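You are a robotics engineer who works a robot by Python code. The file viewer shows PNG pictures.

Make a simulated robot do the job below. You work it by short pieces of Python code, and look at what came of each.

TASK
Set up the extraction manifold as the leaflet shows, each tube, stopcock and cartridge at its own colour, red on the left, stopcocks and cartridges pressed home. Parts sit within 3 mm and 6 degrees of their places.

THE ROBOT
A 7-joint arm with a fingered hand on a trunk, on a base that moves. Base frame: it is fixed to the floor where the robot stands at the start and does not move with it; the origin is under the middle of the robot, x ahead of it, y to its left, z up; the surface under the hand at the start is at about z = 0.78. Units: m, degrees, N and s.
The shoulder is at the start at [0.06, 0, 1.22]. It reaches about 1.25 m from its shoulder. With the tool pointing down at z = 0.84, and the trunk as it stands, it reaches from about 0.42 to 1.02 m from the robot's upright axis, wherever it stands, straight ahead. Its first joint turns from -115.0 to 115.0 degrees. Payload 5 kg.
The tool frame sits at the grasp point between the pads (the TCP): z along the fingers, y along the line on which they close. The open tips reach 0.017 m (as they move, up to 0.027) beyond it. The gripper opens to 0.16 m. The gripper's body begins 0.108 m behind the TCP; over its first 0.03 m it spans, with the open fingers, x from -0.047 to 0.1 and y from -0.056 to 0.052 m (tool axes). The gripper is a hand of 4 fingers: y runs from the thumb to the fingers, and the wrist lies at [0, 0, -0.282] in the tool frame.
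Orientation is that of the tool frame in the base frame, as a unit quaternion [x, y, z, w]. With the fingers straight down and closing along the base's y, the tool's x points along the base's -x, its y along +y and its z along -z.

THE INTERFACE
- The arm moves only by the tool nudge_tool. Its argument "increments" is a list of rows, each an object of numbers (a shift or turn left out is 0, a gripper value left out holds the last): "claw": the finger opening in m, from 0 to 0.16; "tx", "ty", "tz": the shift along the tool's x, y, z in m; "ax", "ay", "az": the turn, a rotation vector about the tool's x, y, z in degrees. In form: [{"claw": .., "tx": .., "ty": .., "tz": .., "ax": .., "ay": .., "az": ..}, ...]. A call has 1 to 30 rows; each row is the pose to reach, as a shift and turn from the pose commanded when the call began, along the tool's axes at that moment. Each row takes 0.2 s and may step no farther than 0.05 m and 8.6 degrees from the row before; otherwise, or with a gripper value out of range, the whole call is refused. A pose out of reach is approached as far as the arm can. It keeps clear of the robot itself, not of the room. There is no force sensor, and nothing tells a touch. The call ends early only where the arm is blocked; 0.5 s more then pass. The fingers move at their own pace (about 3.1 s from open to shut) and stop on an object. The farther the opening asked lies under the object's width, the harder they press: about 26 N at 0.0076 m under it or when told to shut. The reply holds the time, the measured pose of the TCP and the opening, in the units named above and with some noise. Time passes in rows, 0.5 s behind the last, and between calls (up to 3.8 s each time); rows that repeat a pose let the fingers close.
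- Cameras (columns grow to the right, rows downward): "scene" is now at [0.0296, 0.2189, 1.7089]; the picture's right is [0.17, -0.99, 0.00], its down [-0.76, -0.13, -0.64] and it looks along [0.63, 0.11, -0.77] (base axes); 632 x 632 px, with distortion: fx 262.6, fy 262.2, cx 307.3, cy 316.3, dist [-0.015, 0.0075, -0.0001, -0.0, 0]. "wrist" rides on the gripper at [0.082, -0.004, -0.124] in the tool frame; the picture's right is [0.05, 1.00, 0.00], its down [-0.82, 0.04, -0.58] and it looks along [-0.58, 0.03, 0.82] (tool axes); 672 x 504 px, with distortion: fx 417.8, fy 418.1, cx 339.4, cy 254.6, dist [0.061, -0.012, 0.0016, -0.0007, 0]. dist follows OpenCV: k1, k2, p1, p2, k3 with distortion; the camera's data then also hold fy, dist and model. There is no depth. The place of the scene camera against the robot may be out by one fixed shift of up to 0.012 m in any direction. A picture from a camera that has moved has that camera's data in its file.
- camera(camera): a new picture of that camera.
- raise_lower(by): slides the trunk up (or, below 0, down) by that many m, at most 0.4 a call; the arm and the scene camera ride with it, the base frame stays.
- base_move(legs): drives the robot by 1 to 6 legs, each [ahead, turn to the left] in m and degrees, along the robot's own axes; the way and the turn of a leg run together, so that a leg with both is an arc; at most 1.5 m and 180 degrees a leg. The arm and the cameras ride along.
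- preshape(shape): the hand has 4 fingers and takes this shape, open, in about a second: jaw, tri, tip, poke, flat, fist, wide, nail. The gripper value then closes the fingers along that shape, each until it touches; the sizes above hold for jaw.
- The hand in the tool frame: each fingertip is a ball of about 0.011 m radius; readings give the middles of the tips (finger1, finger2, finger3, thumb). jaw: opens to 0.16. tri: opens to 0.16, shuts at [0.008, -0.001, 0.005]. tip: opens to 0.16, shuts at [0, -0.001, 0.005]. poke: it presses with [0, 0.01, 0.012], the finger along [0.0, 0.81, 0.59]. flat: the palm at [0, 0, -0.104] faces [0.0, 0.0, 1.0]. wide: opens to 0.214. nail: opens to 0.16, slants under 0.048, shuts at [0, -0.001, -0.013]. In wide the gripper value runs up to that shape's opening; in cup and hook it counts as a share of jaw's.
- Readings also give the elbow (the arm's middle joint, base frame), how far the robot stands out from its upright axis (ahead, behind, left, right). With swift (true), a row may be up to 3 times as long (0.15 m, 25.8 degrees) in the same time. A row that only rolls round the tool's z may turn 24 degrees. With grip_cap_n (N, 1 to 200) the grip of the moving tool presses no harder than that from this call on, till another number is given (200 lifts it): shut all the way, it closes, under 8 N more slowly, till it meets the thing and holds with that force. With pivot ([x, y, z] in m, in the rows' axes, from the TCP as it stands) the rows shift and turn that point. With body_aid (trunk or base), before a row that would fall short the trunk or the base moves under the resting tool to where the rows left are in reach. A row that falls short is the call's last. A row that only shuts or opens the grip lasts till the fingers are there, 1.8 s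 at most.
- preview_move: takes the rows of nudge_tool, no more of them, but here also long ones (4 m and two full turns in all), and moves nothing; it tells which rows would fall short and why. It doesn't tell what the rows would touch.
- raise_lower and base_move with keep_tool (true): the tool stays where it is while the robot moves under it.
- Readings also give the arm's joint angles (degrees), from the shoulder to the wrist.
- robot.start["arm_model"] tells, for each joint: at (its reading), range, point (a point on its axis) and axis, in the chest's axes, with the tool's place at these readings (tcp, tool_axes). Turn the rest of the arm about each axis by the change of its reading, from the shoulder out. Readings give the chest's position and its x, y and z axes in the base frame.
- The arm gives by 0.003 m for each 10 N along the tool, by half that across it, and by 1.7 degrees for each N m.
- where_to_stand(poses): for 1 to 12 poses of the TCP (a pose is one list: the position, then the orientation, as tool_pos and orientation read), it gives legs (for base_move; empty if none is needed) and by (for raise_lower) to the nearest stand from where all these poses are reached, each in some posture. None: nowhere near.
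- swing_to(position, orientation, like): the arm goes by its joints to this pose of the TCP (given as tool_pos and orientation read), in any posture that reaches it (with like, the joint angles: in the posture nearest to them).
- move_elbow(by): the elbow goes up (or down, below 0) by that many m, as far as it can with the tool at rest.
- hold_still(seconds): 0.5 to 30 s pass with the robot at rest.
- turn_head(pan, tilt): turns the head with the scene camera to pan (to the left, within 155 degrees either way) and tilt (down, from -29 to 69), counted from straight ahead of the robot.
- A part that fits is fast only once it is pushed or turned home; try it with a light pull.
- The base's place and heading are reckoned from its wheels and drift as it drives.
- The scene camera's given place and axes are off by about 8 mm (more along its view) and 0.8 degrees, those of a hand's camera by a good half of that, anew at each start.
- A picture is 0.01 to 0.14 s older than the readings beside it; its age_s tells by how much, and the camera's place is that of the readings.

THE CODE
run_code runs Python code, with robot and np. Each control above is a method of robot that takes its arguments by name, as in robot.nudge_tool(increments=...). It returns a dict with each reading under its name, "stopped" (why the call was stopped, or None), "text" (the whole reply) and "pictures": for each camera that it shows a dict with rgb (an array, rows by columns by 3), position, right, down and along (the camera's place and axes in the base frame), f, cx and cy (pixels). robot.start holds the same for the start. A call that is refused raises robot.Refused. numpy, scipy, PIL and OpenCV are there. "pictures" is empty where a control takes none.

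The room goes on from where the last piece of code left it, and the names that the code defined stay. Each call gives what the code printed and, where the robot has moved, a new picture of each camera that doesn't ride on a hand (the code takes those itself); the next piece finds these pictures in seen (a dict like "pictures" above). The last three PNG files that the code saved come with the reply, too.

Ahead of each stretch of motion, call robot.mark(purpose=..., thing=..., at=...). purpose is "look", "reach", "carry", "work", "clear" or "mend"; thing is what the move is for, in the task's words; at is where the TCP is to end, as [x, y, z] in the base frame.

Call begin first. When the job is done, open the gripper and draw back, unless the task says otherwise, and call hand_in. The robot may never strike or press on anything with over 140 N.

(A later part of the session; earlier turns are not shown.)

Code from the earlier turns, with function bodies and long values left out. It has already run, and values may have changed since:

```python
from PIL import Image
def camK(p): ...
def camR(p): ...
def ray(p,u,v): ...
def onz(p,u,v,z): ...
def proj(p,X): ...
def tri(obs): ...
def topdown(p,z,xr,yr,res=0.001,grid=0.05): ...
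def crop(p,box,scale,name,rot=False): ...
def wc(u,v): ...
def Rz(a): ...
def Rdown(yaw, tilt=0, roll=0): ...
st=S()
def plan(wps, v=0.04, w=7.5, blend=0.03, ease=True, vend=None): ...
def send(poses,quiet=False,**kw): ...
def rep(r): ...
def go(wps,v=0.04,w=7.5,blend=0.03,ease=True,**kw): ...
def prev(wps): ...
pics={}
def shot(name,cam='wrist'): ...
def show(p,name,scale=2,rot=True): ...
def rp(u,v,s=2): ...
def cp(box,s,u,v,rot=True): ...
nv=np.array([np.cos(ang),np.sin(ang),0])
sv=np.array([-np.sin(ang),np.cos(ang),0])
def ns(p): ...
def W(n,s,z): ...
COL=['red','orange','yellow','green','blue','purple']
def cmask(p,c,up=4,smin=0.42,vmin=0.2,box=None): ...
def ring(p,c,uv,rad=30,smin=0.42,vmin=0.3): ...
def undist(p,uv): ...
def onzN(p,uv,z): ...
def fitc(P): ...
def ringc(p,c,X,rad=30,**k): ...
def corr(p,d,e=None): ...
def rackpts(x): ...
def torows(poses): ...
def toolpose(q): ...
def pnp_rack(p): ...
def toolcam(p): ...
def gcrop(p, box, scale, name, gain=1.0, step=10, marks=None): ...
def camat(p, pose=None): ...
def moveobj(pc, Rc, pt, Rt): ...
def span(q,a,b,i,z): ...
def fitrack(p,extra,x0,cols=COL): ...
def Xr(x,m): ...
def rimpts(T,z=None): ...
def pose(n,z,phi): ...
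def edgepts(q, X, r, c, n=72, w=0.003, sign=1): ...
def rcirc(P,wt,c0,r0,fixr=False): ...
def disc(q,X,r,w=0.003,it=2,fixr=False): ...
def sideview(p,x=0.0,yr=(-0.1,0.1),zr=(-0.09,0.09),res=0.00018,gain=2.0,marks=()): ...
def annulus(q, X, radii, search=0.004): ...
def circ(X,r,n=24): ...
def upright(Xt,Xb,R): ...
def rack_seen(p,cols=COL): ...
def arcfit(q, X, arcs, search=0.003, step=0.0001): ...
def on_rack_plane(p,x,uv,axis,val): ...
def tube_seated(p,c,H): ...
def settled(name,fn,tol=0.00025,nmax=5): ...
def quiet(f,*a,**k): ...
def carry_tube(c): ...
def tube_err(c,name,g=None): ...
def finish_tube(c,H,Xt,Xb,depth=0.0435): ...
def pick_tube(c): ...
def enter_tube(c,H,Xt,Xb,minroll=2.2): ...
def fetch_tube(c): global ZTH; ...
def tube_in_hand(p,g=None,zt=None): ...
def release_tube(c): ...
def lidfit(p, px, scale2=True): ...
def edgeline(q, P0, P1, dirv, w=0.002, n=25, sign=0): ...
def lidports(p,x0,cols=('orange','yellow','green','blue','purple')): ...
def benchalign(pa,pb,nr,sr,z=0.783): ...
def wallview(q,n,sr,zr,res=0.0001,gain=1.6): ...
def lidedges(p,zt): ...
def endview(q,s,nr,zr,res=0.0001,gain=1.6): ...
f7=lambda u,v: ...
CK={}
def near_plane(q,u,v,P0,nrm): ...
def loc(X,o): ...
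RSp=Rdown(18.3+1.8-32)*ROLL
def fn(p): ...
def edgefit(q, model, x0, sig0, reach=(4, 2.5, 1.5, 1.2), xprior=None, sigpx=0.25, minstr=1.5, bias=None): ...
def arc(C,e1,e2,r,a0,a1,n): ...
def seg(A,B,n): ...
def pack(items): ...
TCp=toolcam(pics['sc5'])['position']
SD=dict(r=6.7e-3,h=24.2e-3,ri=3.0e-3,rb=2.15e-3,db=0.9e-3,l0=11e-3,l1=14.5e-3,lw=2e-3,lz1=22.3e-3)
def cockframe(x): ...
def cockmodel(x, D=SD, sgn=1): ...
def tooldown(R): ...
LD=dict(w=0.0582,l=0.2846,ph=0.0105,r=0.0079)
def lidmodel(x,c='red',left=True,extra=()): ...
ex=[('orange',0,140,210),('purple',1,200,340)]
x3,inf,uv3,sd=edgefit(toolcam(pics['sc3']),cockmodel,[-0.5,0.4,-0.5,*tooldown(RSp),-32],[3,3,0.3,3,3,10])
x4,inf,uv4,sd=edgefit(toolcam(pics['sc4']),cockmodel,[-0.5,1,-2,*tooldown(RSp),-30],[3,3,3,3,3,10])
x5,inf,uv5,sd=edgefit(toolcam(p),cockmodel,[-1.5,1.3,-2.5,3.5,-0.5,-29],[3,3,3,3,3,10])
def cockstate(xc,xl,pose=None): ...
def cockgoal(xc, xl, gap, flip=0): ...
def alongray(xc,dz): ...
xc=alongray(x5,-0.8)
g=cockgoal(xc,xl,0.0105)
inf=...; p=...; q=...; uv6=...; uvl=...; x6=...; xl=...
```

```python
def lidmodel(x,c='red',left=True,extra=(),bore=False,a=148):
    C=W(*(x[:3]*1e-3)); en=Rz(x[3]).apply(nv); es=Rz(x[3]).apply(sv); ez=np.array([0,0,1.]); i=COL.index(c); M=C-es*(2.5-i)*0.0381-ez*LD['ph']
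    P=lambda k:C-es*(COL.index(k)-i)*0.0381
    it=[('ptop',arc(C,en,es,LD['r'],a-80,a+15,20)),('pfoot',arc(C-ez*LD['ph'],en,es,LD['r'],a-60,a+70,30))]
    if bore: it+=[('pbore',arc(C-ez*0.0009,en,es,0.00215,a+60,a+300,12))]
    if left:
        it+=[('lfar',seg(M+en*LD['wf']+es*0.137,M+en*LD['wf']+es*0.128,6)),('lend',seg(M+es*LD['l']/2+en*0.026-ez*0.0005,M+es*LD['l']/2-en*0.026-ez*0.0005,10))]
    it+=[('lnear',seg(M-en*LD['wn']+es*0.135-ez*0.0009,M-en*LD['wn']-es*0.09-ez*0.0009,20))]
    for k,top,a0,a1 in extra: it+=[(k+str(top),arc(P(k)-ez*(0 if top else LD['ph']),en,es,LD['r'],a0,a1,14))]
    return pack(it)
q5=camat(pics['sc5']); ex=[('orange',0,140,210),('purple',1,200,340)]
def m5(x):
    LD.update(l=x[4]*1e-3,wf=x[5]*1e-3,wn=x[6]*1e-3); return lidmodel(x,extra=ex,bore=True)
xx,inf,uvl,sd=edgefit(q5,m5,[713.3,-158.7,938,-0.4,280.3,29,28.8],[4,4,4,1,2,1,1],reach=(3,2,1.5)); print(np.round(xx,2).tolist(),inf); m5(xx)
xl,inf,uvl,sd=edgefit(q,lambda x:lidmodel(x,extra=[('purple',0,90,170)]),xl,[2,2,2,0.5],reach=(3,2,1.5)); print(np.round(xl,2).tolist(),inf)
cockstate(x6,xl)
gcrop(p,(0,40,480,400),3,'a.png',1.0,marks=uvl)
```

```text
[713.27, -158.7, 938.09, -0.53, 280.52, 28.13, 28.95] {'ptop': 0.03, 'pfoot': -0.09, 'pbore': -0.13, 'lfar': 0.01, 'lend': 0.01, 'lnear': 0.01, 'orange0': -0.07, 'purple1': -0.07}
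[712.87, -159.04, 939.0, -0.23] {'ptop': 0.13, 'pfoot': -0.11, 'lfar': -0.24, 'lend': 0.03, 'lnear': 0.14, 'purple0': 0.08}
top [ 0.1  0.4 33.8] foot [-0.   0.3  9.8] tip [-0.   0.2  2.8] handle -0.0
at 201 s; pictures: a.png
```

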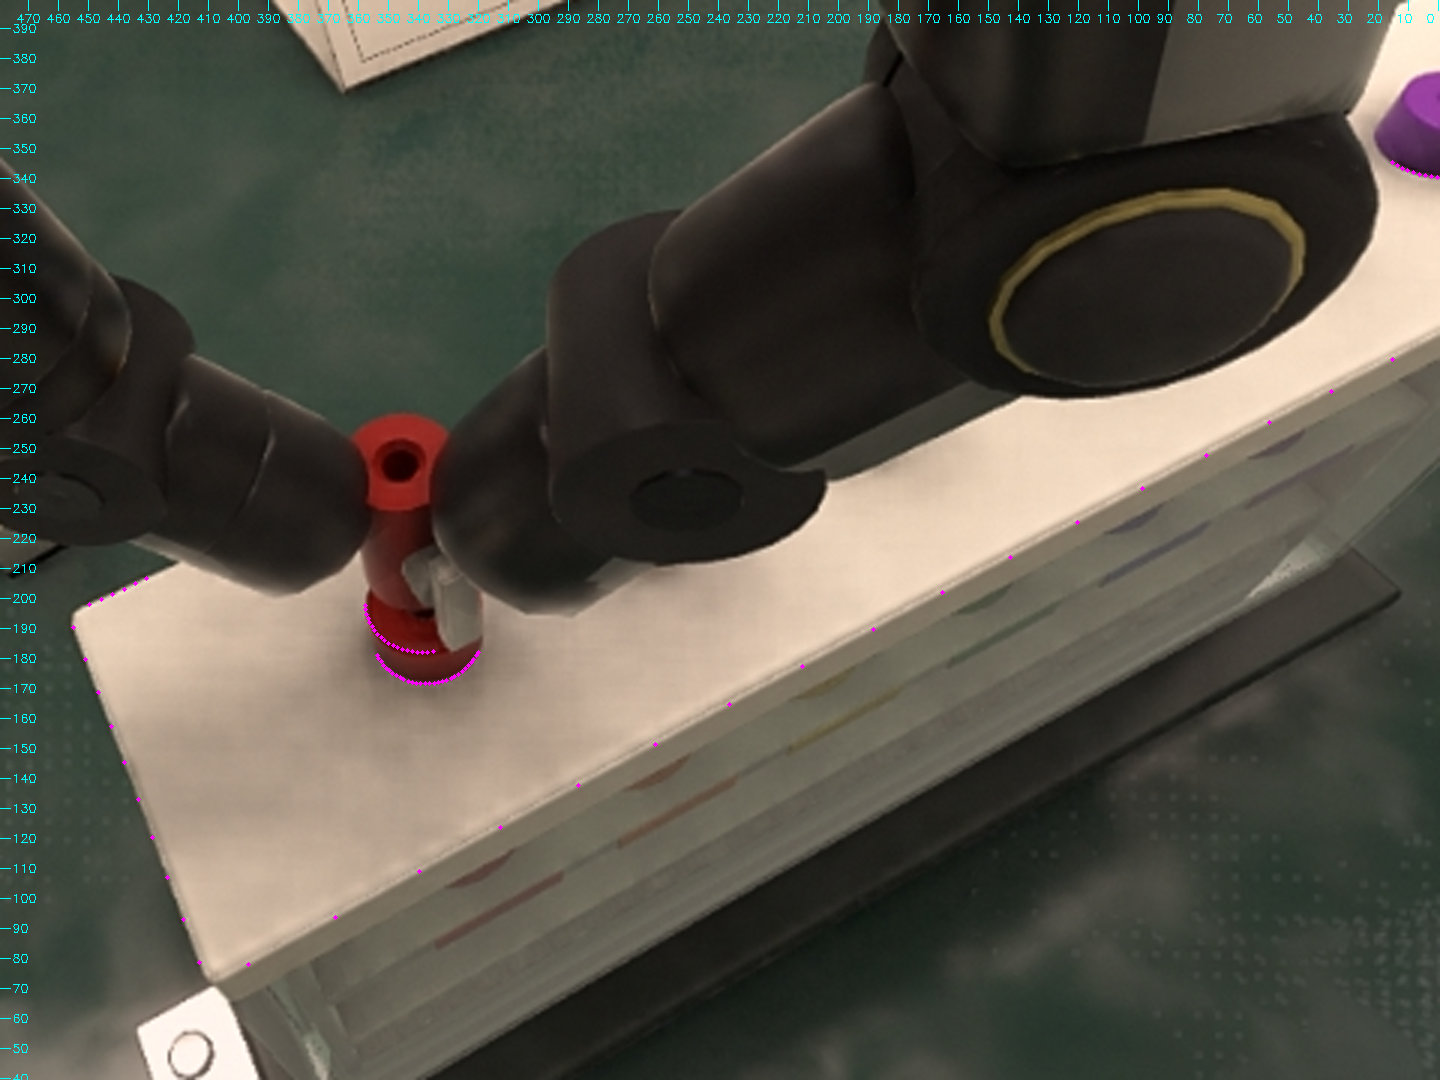

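```python
p1=st.p+W(-0.0001,-0.0002,0)
send([(p1+[0,0,-z*1e-3],st.R,None) for z in (1.5,3.2,5.0,6.8)])
def lookcock(nm,c,xc,xl,extra,left=True,n=2,mark=True):
    for k in range(n):
        p=shot(nm); q=camat(p)
    xl,inf,uvl,sd=edgefit(q,lambda x:lidmodel(x,c,left,extra),xl,[2,2,2,0.5],reach=(5,3,2,1.5)); print('lid',np.round(xl,2).tolist(),inf)
    xc,inf,uvc,sd=edgefit(toolcam(p),cockmodel,xc,[1,1,1,2,2,5],reach=(2.5,1.5,1.2)); print('part',np.round(xc,2),inf)
    cockstate(xc,xl)
    gcrop(p,(280,150,400,280),8,'a.png',1.3,marks=np.vstack([uvl,uvc]) if mark else None)
    return xc,xl
x7,xl7=lookcock('sc7','red',x6,xl,[('purple',0,60,150)],mark=False)
```

```text
t 201.8 pos [0.7234, 0.0704, 0.963] err mm [-1.8 -1.7 -0.1] deg [-0.31  0.11 -0.17] w 0.0108 j [-4.7, 26.5, -24.7, 133.8, 34.9, 25.6, -110.2]
lid [712.95, -158.14, 939.56, -0.22] {'ptop': 0.89, 'pfoot': -0.22, 'lfar': -0.36, 'lend': -0.04, 'lnear': 0.01, 'purple0': 0.01}
part [ -2.08   1.51  -1.81   2.93   2.62 -29.11] {'far': -0.02, 'near': -0.07, 'csk': -0.32, 'bore': 0.12, 'side': -0.21, 'foot': -0.12, 'levL': -1.16, 'levR': 0.27, 'levB': 0.97}
top [ 0.7 -0.9 25.5] foot [-0.1 -0.   1.5] tip [-0.4  0.2 -5.5] handle -0.6
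at 202 s; pictures: scene, a.png
```

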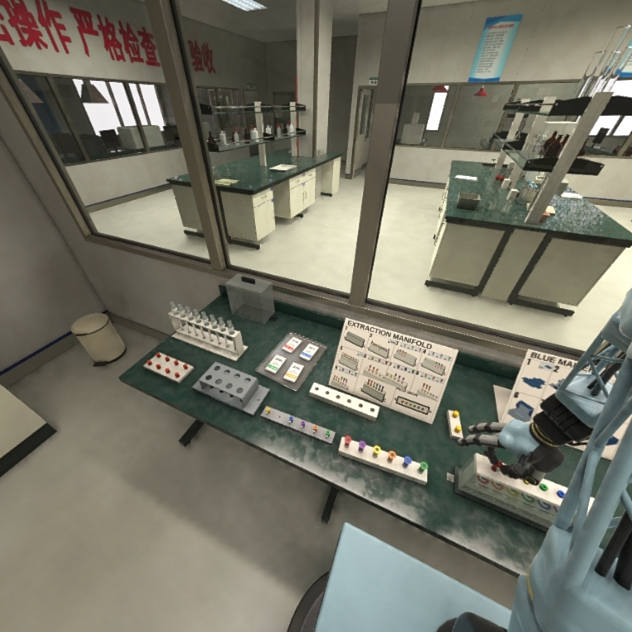

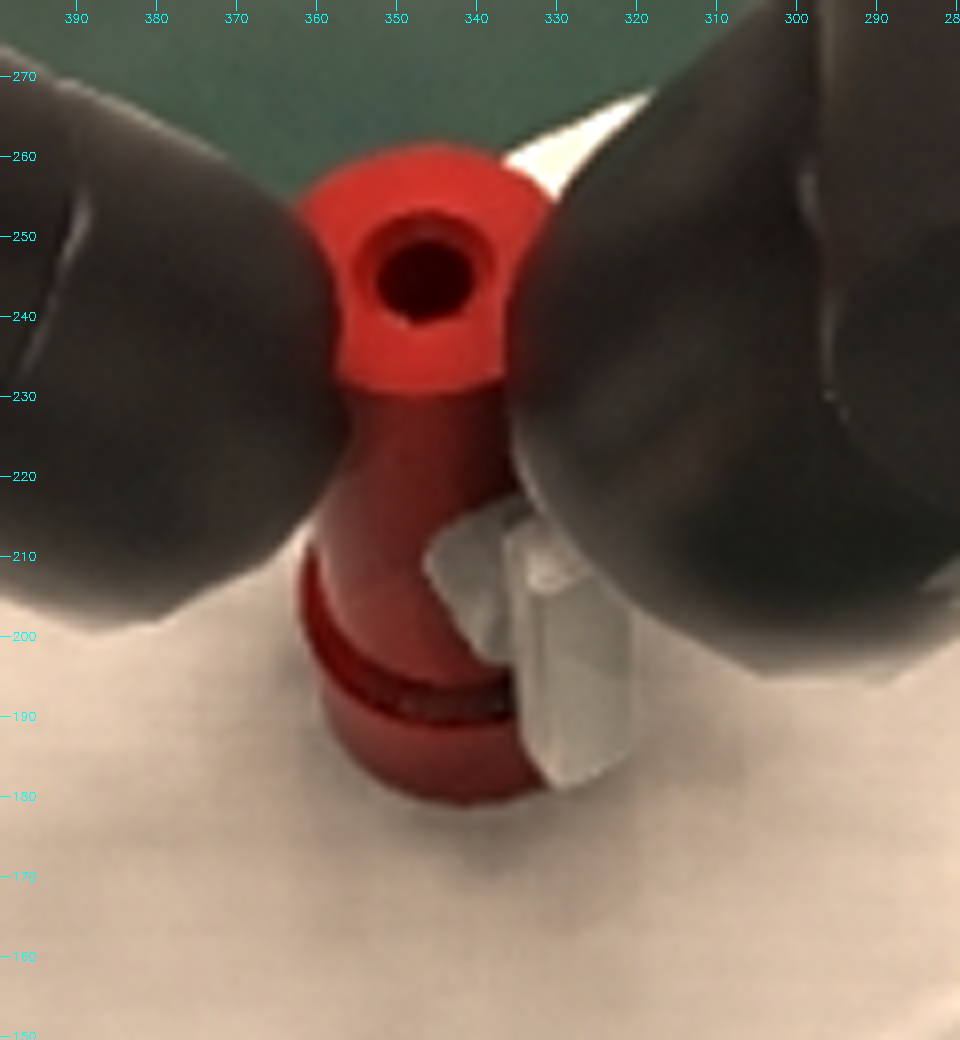

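```python
robot.mark(purpose='work',thing='red stopcock (press home)',at=list(st.p-[0,0,0.007]))
p2=st.p+W(-0.0005,0.0008,0)
send([(p2+[0,0,-z*1e-3],st.R,None) for z in (1.5,3.5,5.5,7.0,7.0)]); print(st.last['fingertips'])
x8,xl8=lookcock('sc8','red',x7,xl7-[0,0,4.5,0],[('purple',0,60,150)],mark=False)
```

```text
t 202.9 pos [0.7221, 0.0723, 0.9597] err mm [-2.4 -0.4  3.6] deg [-0.32 -0.   -0.17] w 0.0114 j [-4.3, 26.7, -24.1, 134.0, 35.3, 24.9, -110.5]
[[0.0301, 0.0954, 0.004], [0.0002, 0.0143, 0.0043], [-0.0298, 0.0961, 0.0044], [0.0001, -0.0148, 0.0025]]
lid [713.47, -158.25, 935.53, -0.27] {'ptop': 0.76, 'pfoot': -0.39, 'lfar': -0.37, 'lend': 0.04, 'lnear': 0.03, 'purple0': 0.03}
part [ -1.08   1.53  -4.54   1.88   2.37 -33.21] {'far': 1.24, 'near': -0.06, 'csk': -0.59, 'bore': -0.04, 'side': -0.04, 'foot': -0.01, 'levL': -0.17, 'levR': 0.63, 'levB': -0.05}
top [-1.2  0.3 25.2] foot [-1.8  1.6  1.3] tip [-1.9  1.9 -5.7] handle 3.5
at 203 s; pictures: scene, a.png
```

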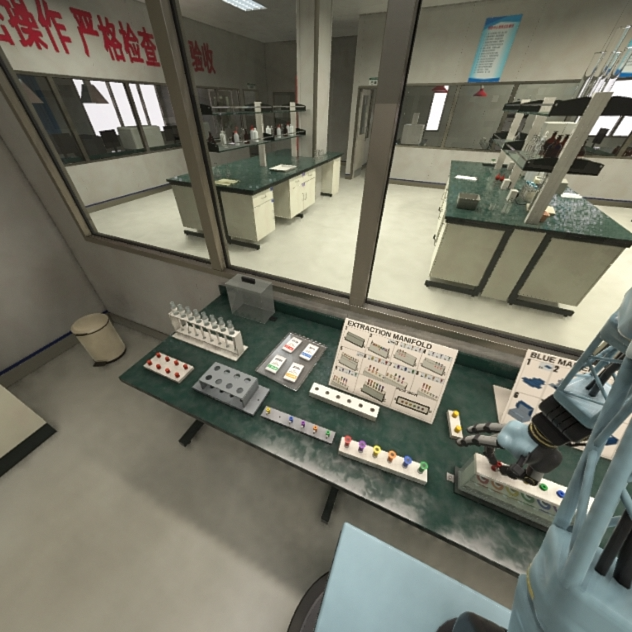

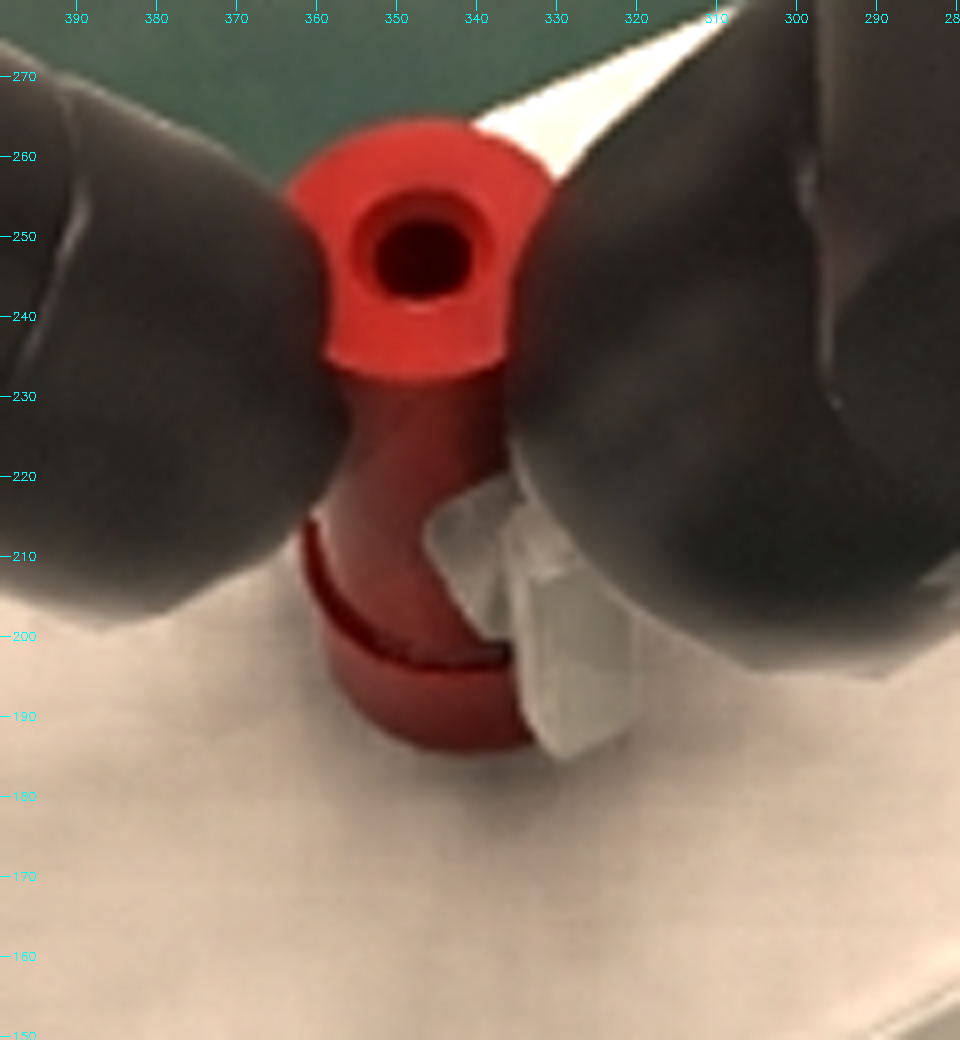

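```python
p=pics['sc8']; q=camat(p)
x8,inf,uvc,sd=edgefit(toolcam(p),cockmodel,[-2.2,1.6,-3.7,3,2,-29],[1,1,1,2,2,5],reach=(1.5,1.2,1.0)); print(np.round(x8,2),inf)
cockstate(x8,xl8)
_,_,uvl,_=edgefit(q,lambda x:lidmodel(x,'red',True,[('purple',0,60,150)]),xl8,[2,2,2,0.5],reach=(1.5,))
Image.fromarray(np.hstack([gcrop(p,(315,175,370,275),11,None,1.6),gcrop(p,(315,175,370,275),11,None,1.6,marks=np.vstack([uvc,uvl]))])).save('a.png')
```

```text
[ -0.39   1.49  -5.83   4.03   0.69 -28.22] {'far': -0.08, 'near': -0.02, 'csk': -0.27, 'bore': 0.23, 'side': 0.18, 'foot': -0.1, 'levL': -0.8, 'levR': 0.63, 'levB': 0.25}
top [-1.9  0.6 26.5] foot [-2.3  0.7  2.5] tip [-2.4  0.7 -4.5] handle -1.6
at 203 s; pictures: a.png
```

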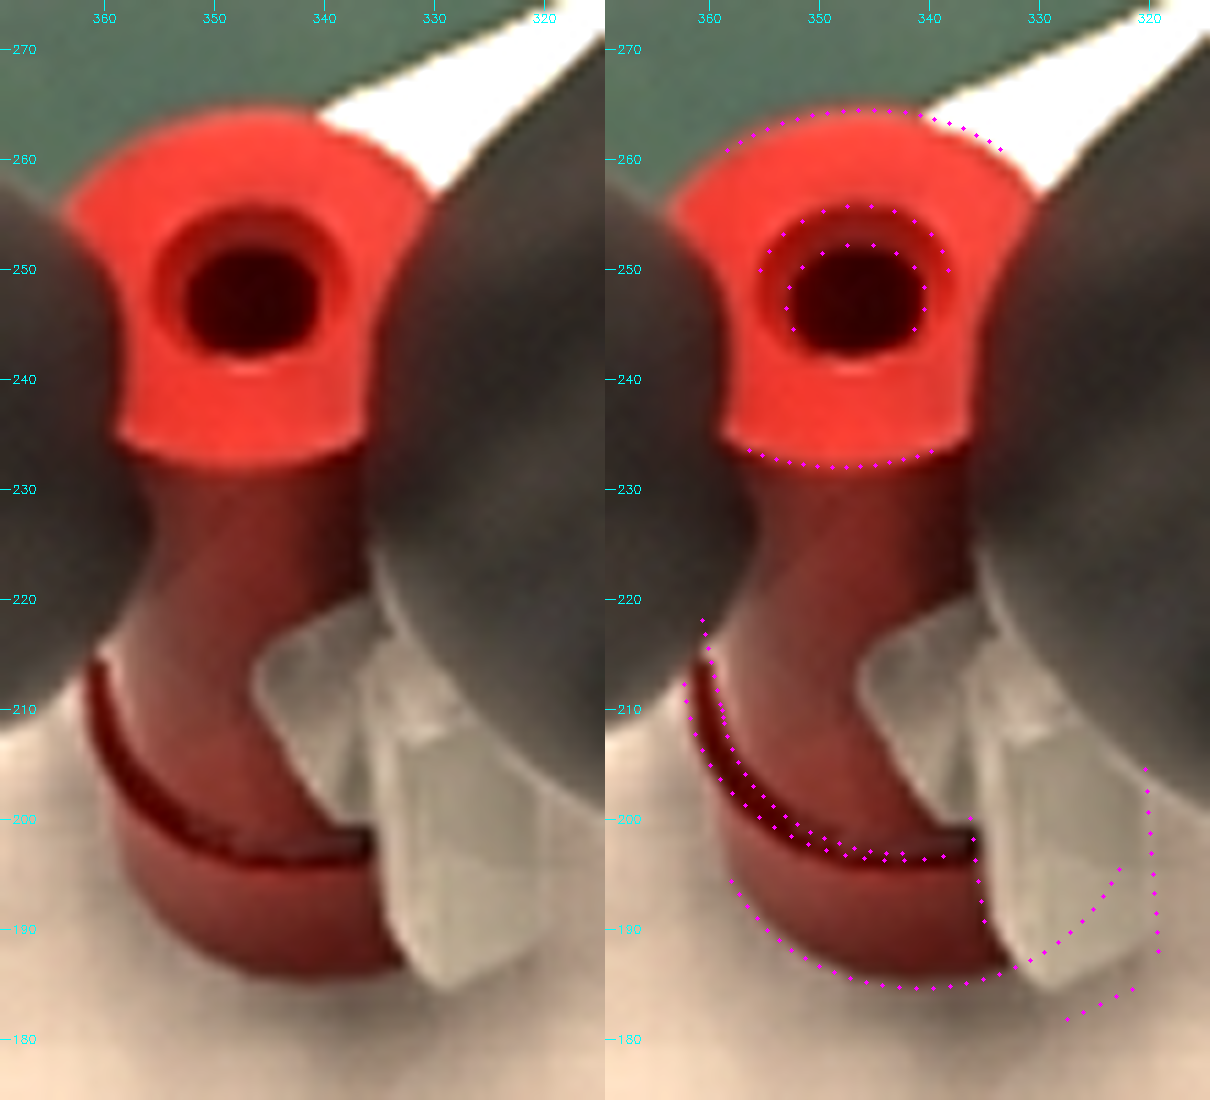

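```python
robot.mark(purpose='work',thing='red stopcock (light pull)',at=list(st.p+[0,0,0.0062]))
p3=st.p.copy()
send([(p3+[0,0,z*1e-3],st.R,None) for z in (2.5,4.8,6.2)]); print(st.last['fingertips'])
p=shot('sc9'); p=shot('sc9'); q=camat(p)
xl9,inf,uvl,sd=edgefit(q,lambda x:lidmodel(x,'red',True,[('purple',0,60,150)]),xl8+[0,0,5,0],[2,2,2,0.5],reach=(5,3,2,1.5)); print('lid',np.round(xl9,2).tolist(),inf)
for k in ['sc6','sc7','sc8']: print(k,benchalign(pics[k],pics['sc9'],(0.55,1.1),(-0.6,0.1)))
Image.fromarray(np.hstack([gcrop(pics[k],(315,175,370,275),8,None,1.6) for k in ['sc7','sc8','sc9']])).save('a.png')
```

```text
t 203.8 pos [0.7224, 0.0729, 0.961] err mm [-2.1  0.2 -1.3] deg [-0.31  0.11 -0.28] w 0.0113 j [-4.6, 26.5, -24.4, 134.0, 34.9, 25.3, -110.0]
[[0.0301, 0.0954, 0.004], [0.0002, 0.0143, 0.0043], [-0.0298, 0.0961, 0.0044], [0.0001, -0.0148, 0.0025]]
lid [713.88, -158.48, 939.92, -0.49] {'ptop': 0.26, 'pfoot': -0.24, 'lfar': -0.18, 'lend': 0.05, 'lnear': 0.23, 'purple0': 0.08}
sc6 (array([-0.62, -0.4 , -0.08]), 30994, np.float32(0.015102179), np.float32(0.022966752))
sc7 (array([ 0.65, -0.49,  0.07]), 31443, np.float32(0.010380674), np.float32(0.022853456))
sc8 (array([ 0.02,  0.05, -5.24]), 31195, np.float32(0.010677108), np.float32(0.02242019))
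at 204 s; pictures: scene, a.png
```

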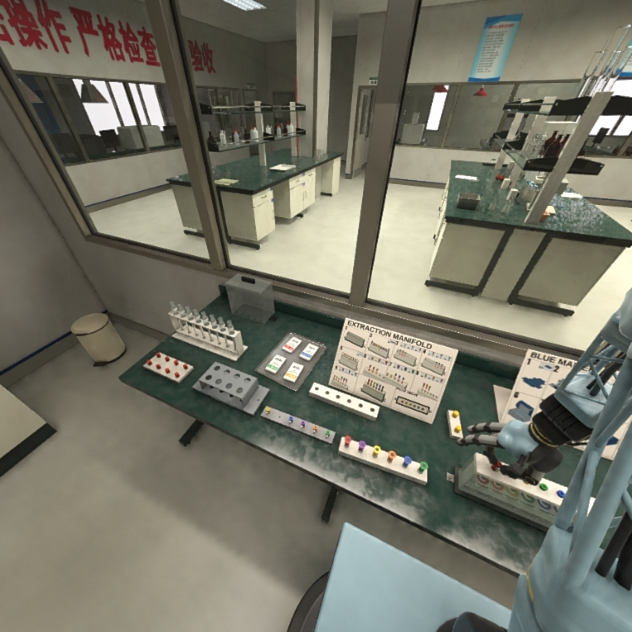

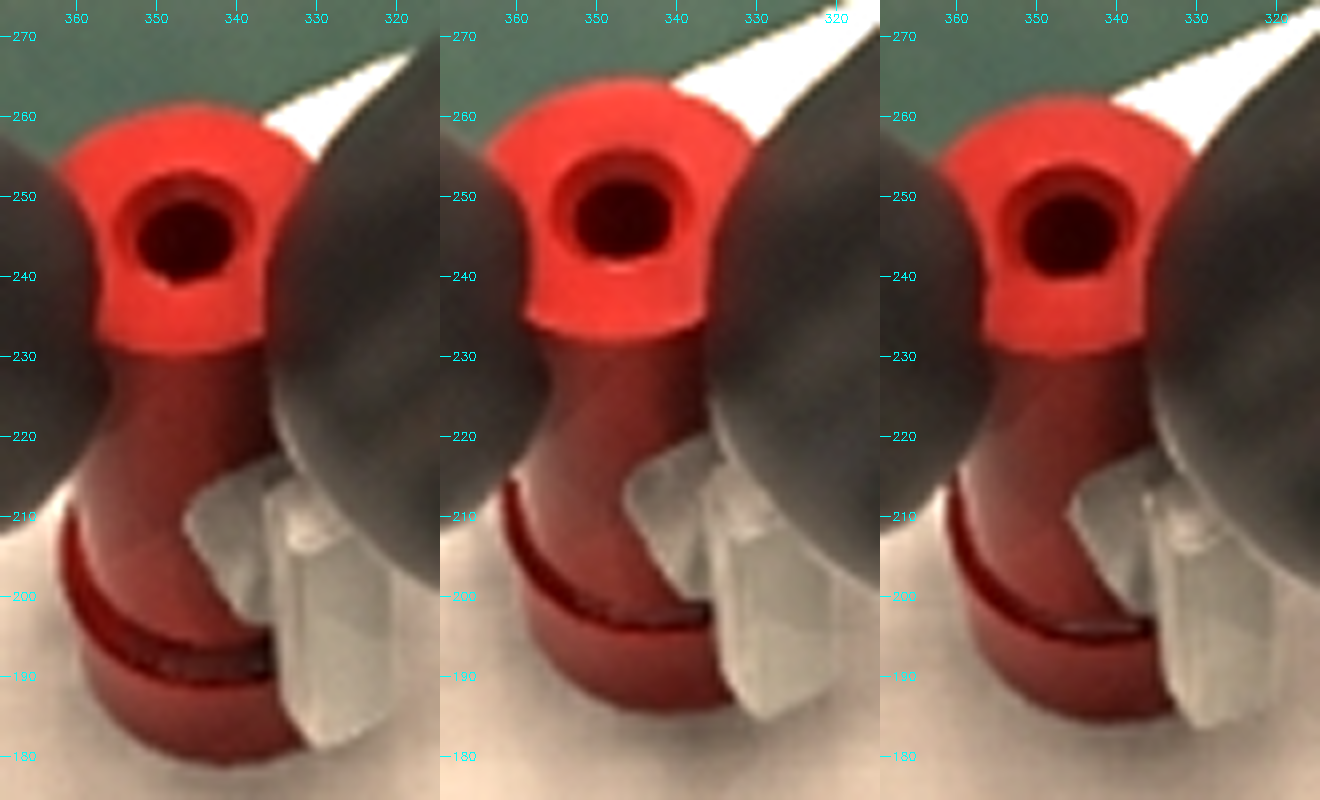

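```python
p3=st.p.copy()
send([(p3+[0,0,z*1e-3],st.R,None) for z in (1.2,2.2)]); print(st.last['fingertips'])
p=shot('sc10'); p=shot('sc10'); q=camat(p)
xl10,inf,uvl,sd=edgefit(q,lambda x:lidmodel(x,'red',True,[('purple',0,60,150)]),xl9+[0,0,1,0],[2,2,2,0.5],reach=(5,3,2,1.5)); print('lid',np.round(xl10,2).tolist(),inf)
for k in ['sc7','sc9']: print(k,benchalign(pics[k],pics['sc10'],(0.55,1.1),(-0.6,0.1)))
Image.fromarray(np.hstack([gcrop(pics[k],(315,175,370,275),8,None,1.6) for k in ['sc8','sc9','sc10']])).save('a.png')
Image.fromarray(np.vstack([gcrop(pics[k],(330,10,480,110),6,None,1.4) for k in ['sc9','sc10']])).save('b.png')
```

```text
t 204.3 pos [0.7245, 0.0727, 0.9624] err mm [ 0.  -0.  -2.1] deg [-0.31  0.11 -0.28] w 0.0113 j [-4.7, 26.4, -24.6, 133.7, 34.6, 25.6, -109.7]
[[0.0301, 0.0954, 0.004], [0.0002, 0.0143, 0.0043], [-0.0298, 0.0961, 0.0044], [0.0001, -0.0148, 0.0025]]
lid [713.76, -158.38, 941.75, -0.61] {'ptop': 0.35, 'pfoot': -0.43, 'lfar': -0.21, 'lend': 0.12, 'lnear': 0.23, 'purple0': 0.15}
sc7 (array([ 0.76, -0.48, -1.65]), 33363, np.float32(0.009698284), np.float32(0.022965496))
sc9 (array([ 0.13,  0.02, -1.77]), 32322, np.float32(0.008708083), np.float32(0.023078773))
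at 204 s; pictures: scene, a.png, b.png
```

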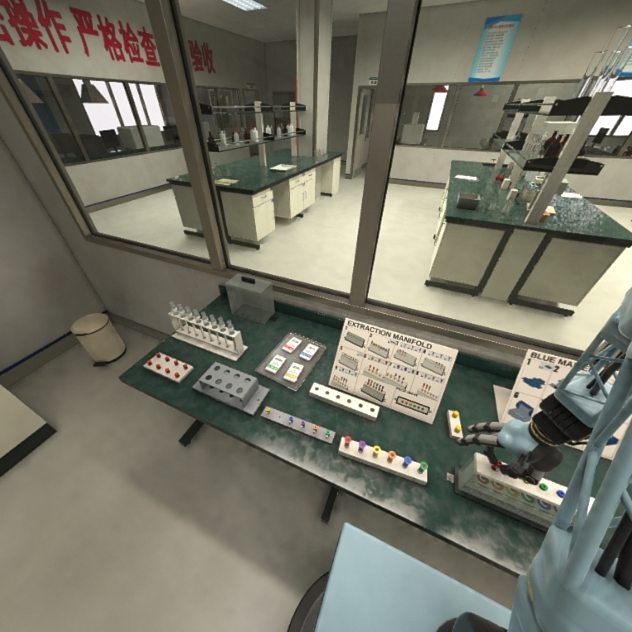

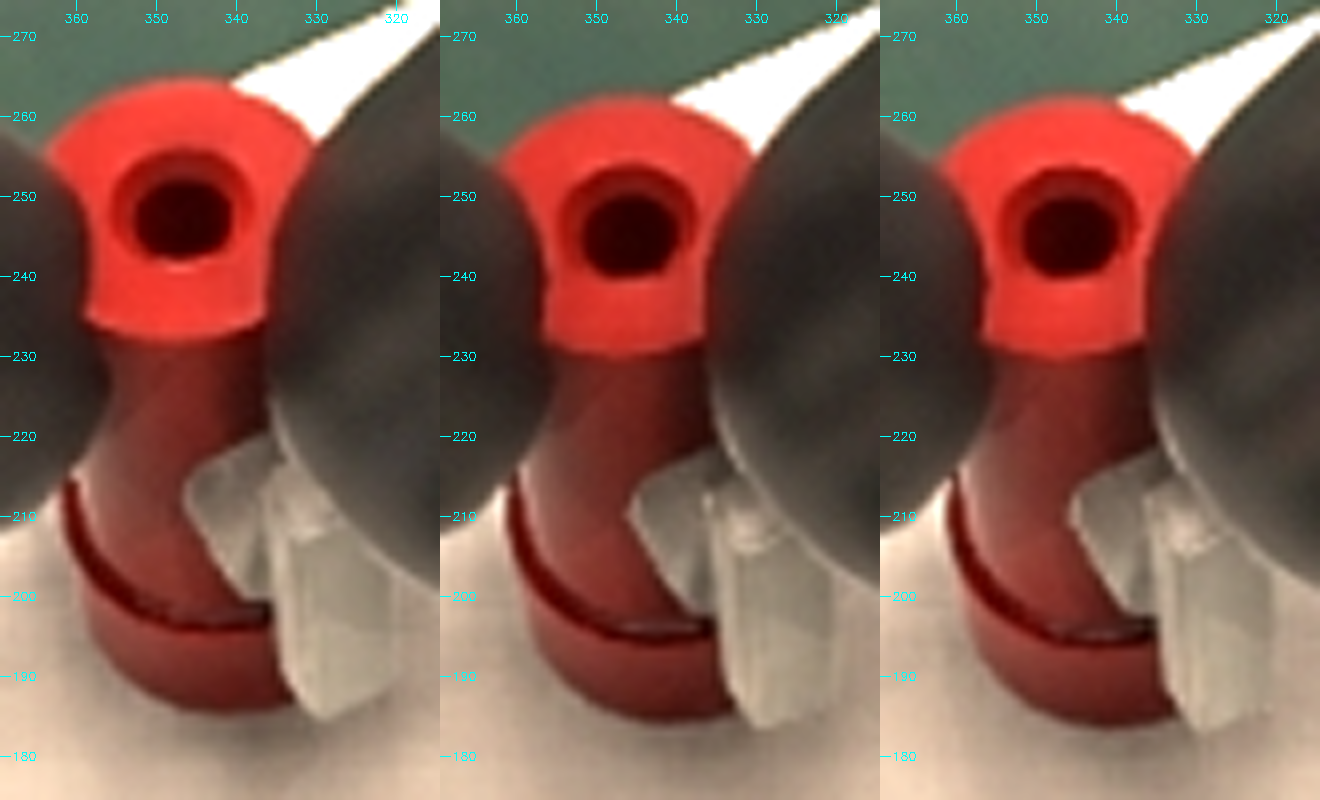

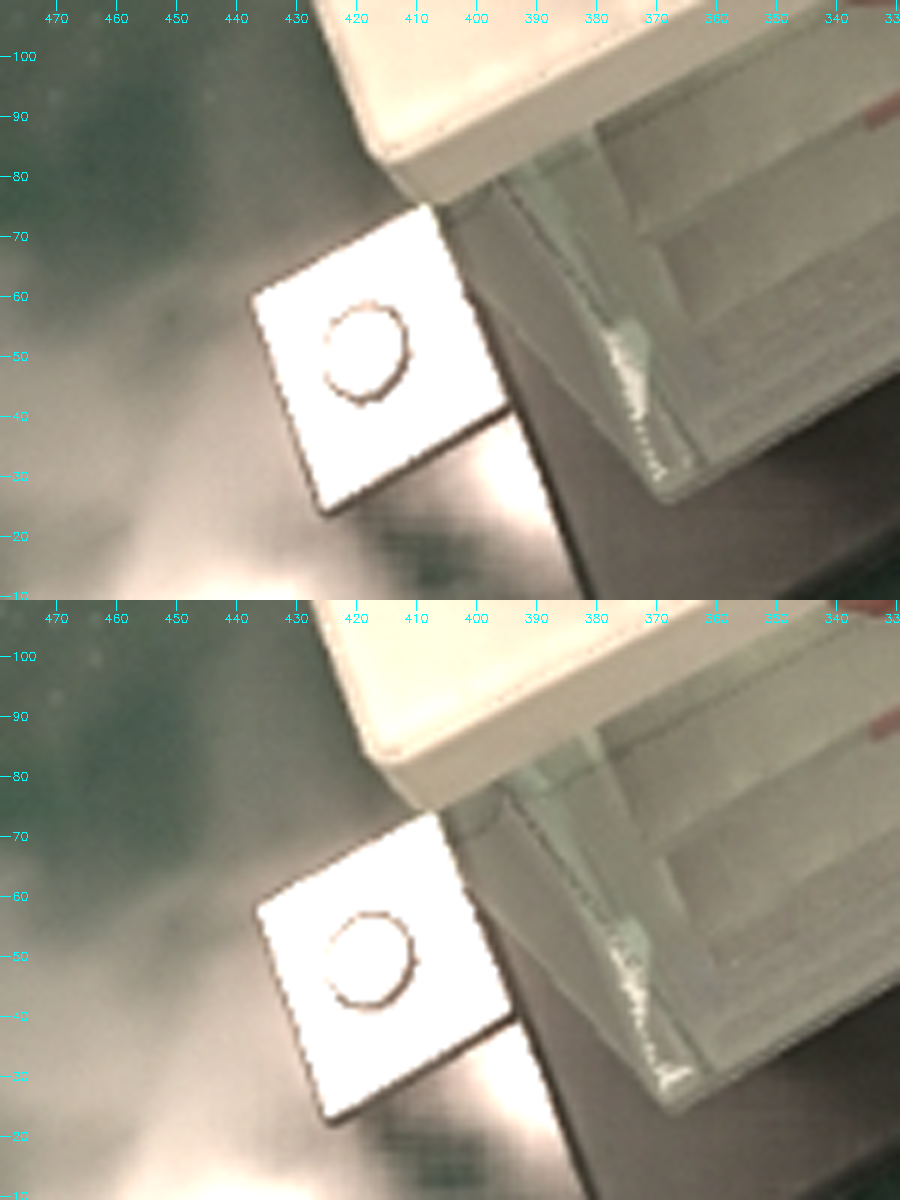

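```python
for nm,xl_ in [('sc5',xx[:4]),('sc6',xl),('sc9',xl9),('sc10',xl10)]:
    q=camat(pics[nm]); C=W(*(xl_[:3]*1e-3)); en=Rz(xl_[3]).apply(nv); es=Rz(xl_[3]).apply(sv); M=C-es*2.5*0.0381
    K=M+es*0.14025-en*0.0285; o=[]
    for z0,z1 in [(0.80,0.83),(0.83,0.86),(0.86,0.89)]:
        d,g_=edgeline(q,K*[1,1,0]+[0,0,z0],K*[1,1,0]+[0,0,z1],es,0.005,sign=-1); o.append((round(d*1000,1),round(float(g_),2)))
    print(nm,ns(q['position']),ns(K),o)
q=camat(pics['sc5']); print(ns(onz(q,*rp(598,968),0.793)),ns(onz(q,*rp(598,968),0.789)))
Image.fromarray(np.vstack([wallview(camat(pics[k]),0.6845,(-0.15,-0.09),(0.78,0.935),res=0.00025,gain=1.3) for k in ['sc5']]+[])).save('a.png')
Image.fromarray(np.hstack([wallview(camat(pics[k]),0.6845,(-0.15,-0.09),(0.78,0.935),res=0.0002,gain=1.3) for k in ['sc5','sc6','sc8','sc10']])).save('a.png')
show(pics['k8'],'b.png')
```

```text
sc5 [ 0.6389 -0.1258  1.0997] [ 0.6852 -0.1134  0.9381] [(np.float64(-0.5), 4.32), (np.float64(-2.3), 3.89), (np.float64(-3.6), 4.12)]
sc6 [ 0.6364 -0.1312  1.0914] [ 0.6845 -0.1139  0.939 ] [(np.float64(0.1), 4.07), (np.float64(0.0), 3.05), (np.float64(-4.4), 4.2)]
sc9 [ 0.6358 -0.1306  1.0838] [ 0.6858 -0.1132  0.9399] [(np.float64(0.3), 3.77), (np.float64(-3.1), 3.26), (np.float64(-4.4), 2.65)]
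sc10 [ 0.6358 -0.1306  1.086 ] [ 0.6857 -0.1131  0.9418] [(np.float64(-1.1), 3.94), (np.float64(-3.5), 3.5), (np.float64(0.5), 2.78)]
[ 0.6851 -0.1145  0.793 ] [ 0.6857 -0.1143  0.789 ]
at 204 s; pictures: a.png, b.png
```

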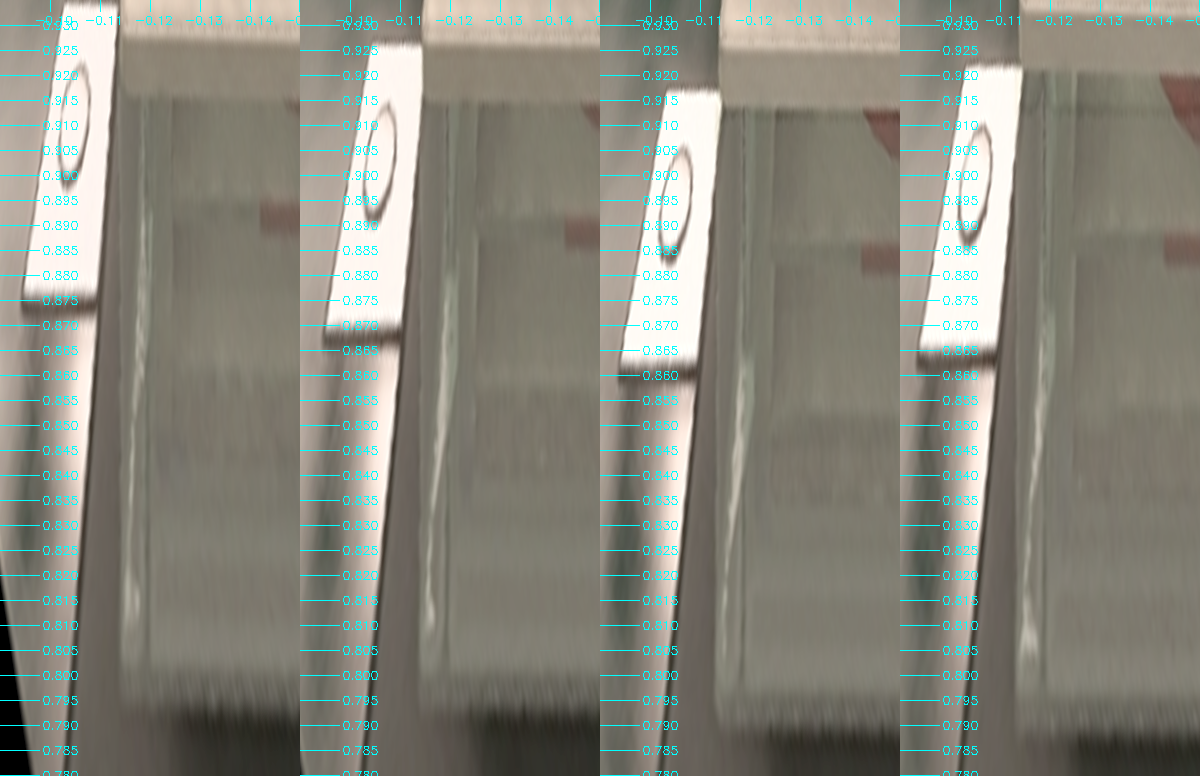

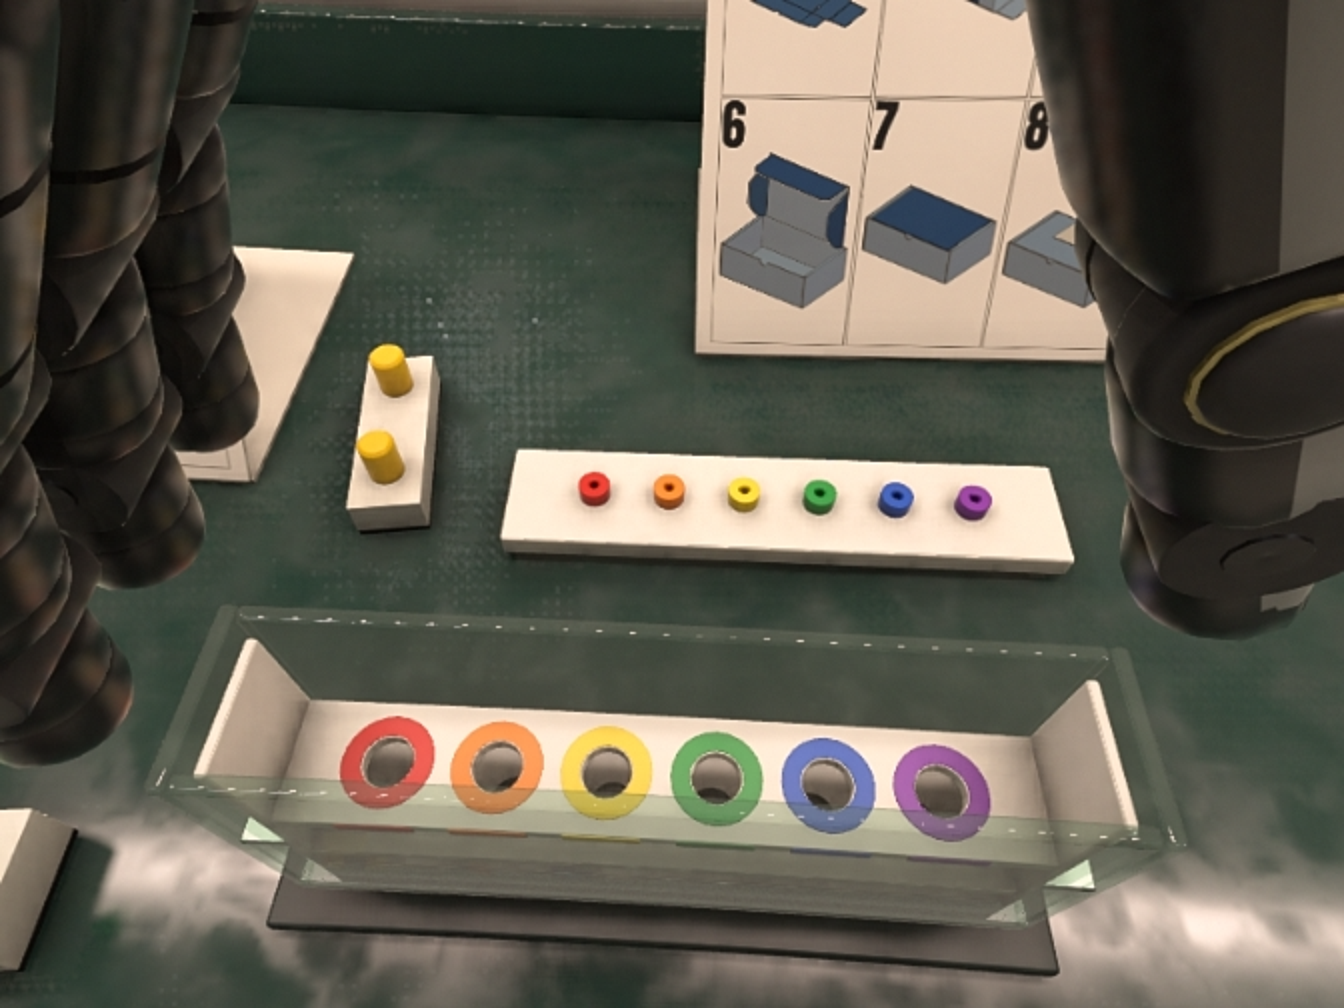

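```python
q8=camat(pics['k8'])
for z in [0.913,0.915,0.917]:
    Cn=[onz(q8,*rp(*uv),z) for uv in [(147,787),(1187,846),(221,605),(1130,648)]]
    print(z,'len',np.round([np.linalg.norm(Cn[0]-Cn[1]),np.linalg.norm(Cn[2]-Cn[3])],4),'wid',np.round([np.linalg.norm(Cn[0]-Cn[2]),np.linalg.norm(Cn[1]-Cn[3])],4),ns(np.mean(Cn,0)))
for z in [0.8595,0.8615]:
    R_=[disc(q8,onz(q8,*rp(*uv),z),0.016,w=0.002)[0] for uv in [(388,762),(942,792)]]; print('rings',z,np.linalg.norm(R_[0]-R_[1])/5,ns(np.mean(R_,0)))
for z in [0.8095,0.8125]:
    R_=[onz(q8,*rp(*uv),z) for uv in [(594,484),(974,498)]]; print('ports',z,np.linalg.norm(R_[0]-R_[1])/5)
for z in [0.789,0.793]:
    R_=[onz(q8,*rp(*uv),z) for uv in [(291,884),(1044,927)]]; print('foot',z,np.linalg.norm(R_[0]-R_[1]),ns(np.mean(R_,0)))
Image.fromarray(np.hstack([gcrop(pics['k8'],(560,95,610,135),12,None,1.8),gcrop(pics['k8'],(65,65,115,105),12,None,1.8)])).save('a.png')
```

```text
0.913 len [0.2812 0.2829] wid [0.0563 0.0567] [ 0.7126 -0.2531  0.913 ]
0.915 len [0.2789 0.2805] wid [0.0558 0.0562] [ 0.7118 -0.2532  0.915 ]
0.917 len [0.2765 0.2782] wid [0.0553 0.0557] [ 0.711  -0.2532  0.917 ]
rings 0.8595 0.03809618216721218 [ 0.7106 -0.2528  0.8595]
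rings 0.8615 0.03783483964779185 [ 0.71   -0.2528  0.8615]
ports 0.8095 0.037963993738652974
ports 0.8125 0.03763127224166853
foot 0.789 0.2932114793024632 [ 0.6833 -0.2541  0.789 ]
foot 0.793 0.2899787555139975 [ 0.6827 -0.2542  0.793 ]
at 204 s; pictures: a.png
```

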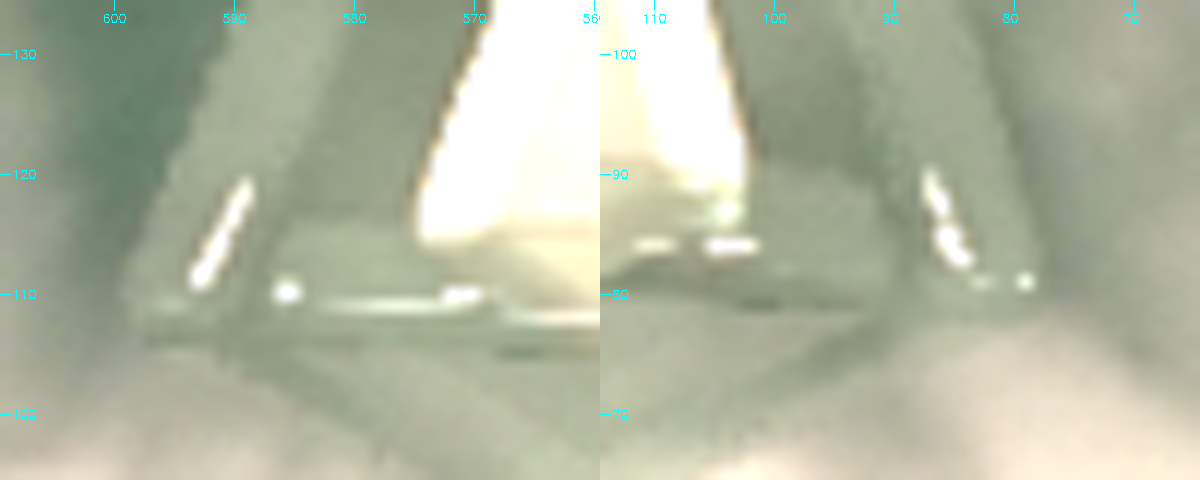

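```python
robot.mark(purpose='clear',thing='red stopcock',at=list(st.p+[0,0,0.025]))
p3=st.p.copy()+[0,0,-0.0042]
send([(p3+[0,0,0.0015],st.R,None),(p3,st.R,None),(p3,st.R,0.013),(p3+[0,0,0.0005],st.R,0.019),(p3+[0,0,0.003],st.R,0.022),(p3+[0,0,0.014],st.R,0.022),(p3+[0,0,0.028],st.R,0.022)])
p=shot('sc11'); p=shot('sc11'); q=camat(p); show(p,'b.png')
xl11,inf,uvl,sd=edgefit(q,lambda x:lidmodel(x,'red',True,[('orange',0,110,220)]),[713.3,-158.5,938.5,-0.4],[3,3,3,0.5],reach=(6,3,2,1.5)); print('lid',np.round(xl11,2).tolist(),inf)
gcrop(p,(290,130,400,240),9,'a.png',1.2)
```

```text
t 206.7 pos [0.7223, 0.075, 0.9871] err mm [-2.2  2.3 -1.2] deg [-0.2   0.1  -0.28] w 0.0221 j [-7.6, 23.8, -27.4, 133.8, 31.6, 28.0, -106.7]
lid [717.3, -160.17, 930.54, -0.54] {'ptop': 0.54, 'pfoot': -0.13, 'lfar': -1.55, 'lend': -0.03, 'lnear': -0.02, 'orange0': 0.44}
at 207 s; pictures: scene, b.png, a.png
```

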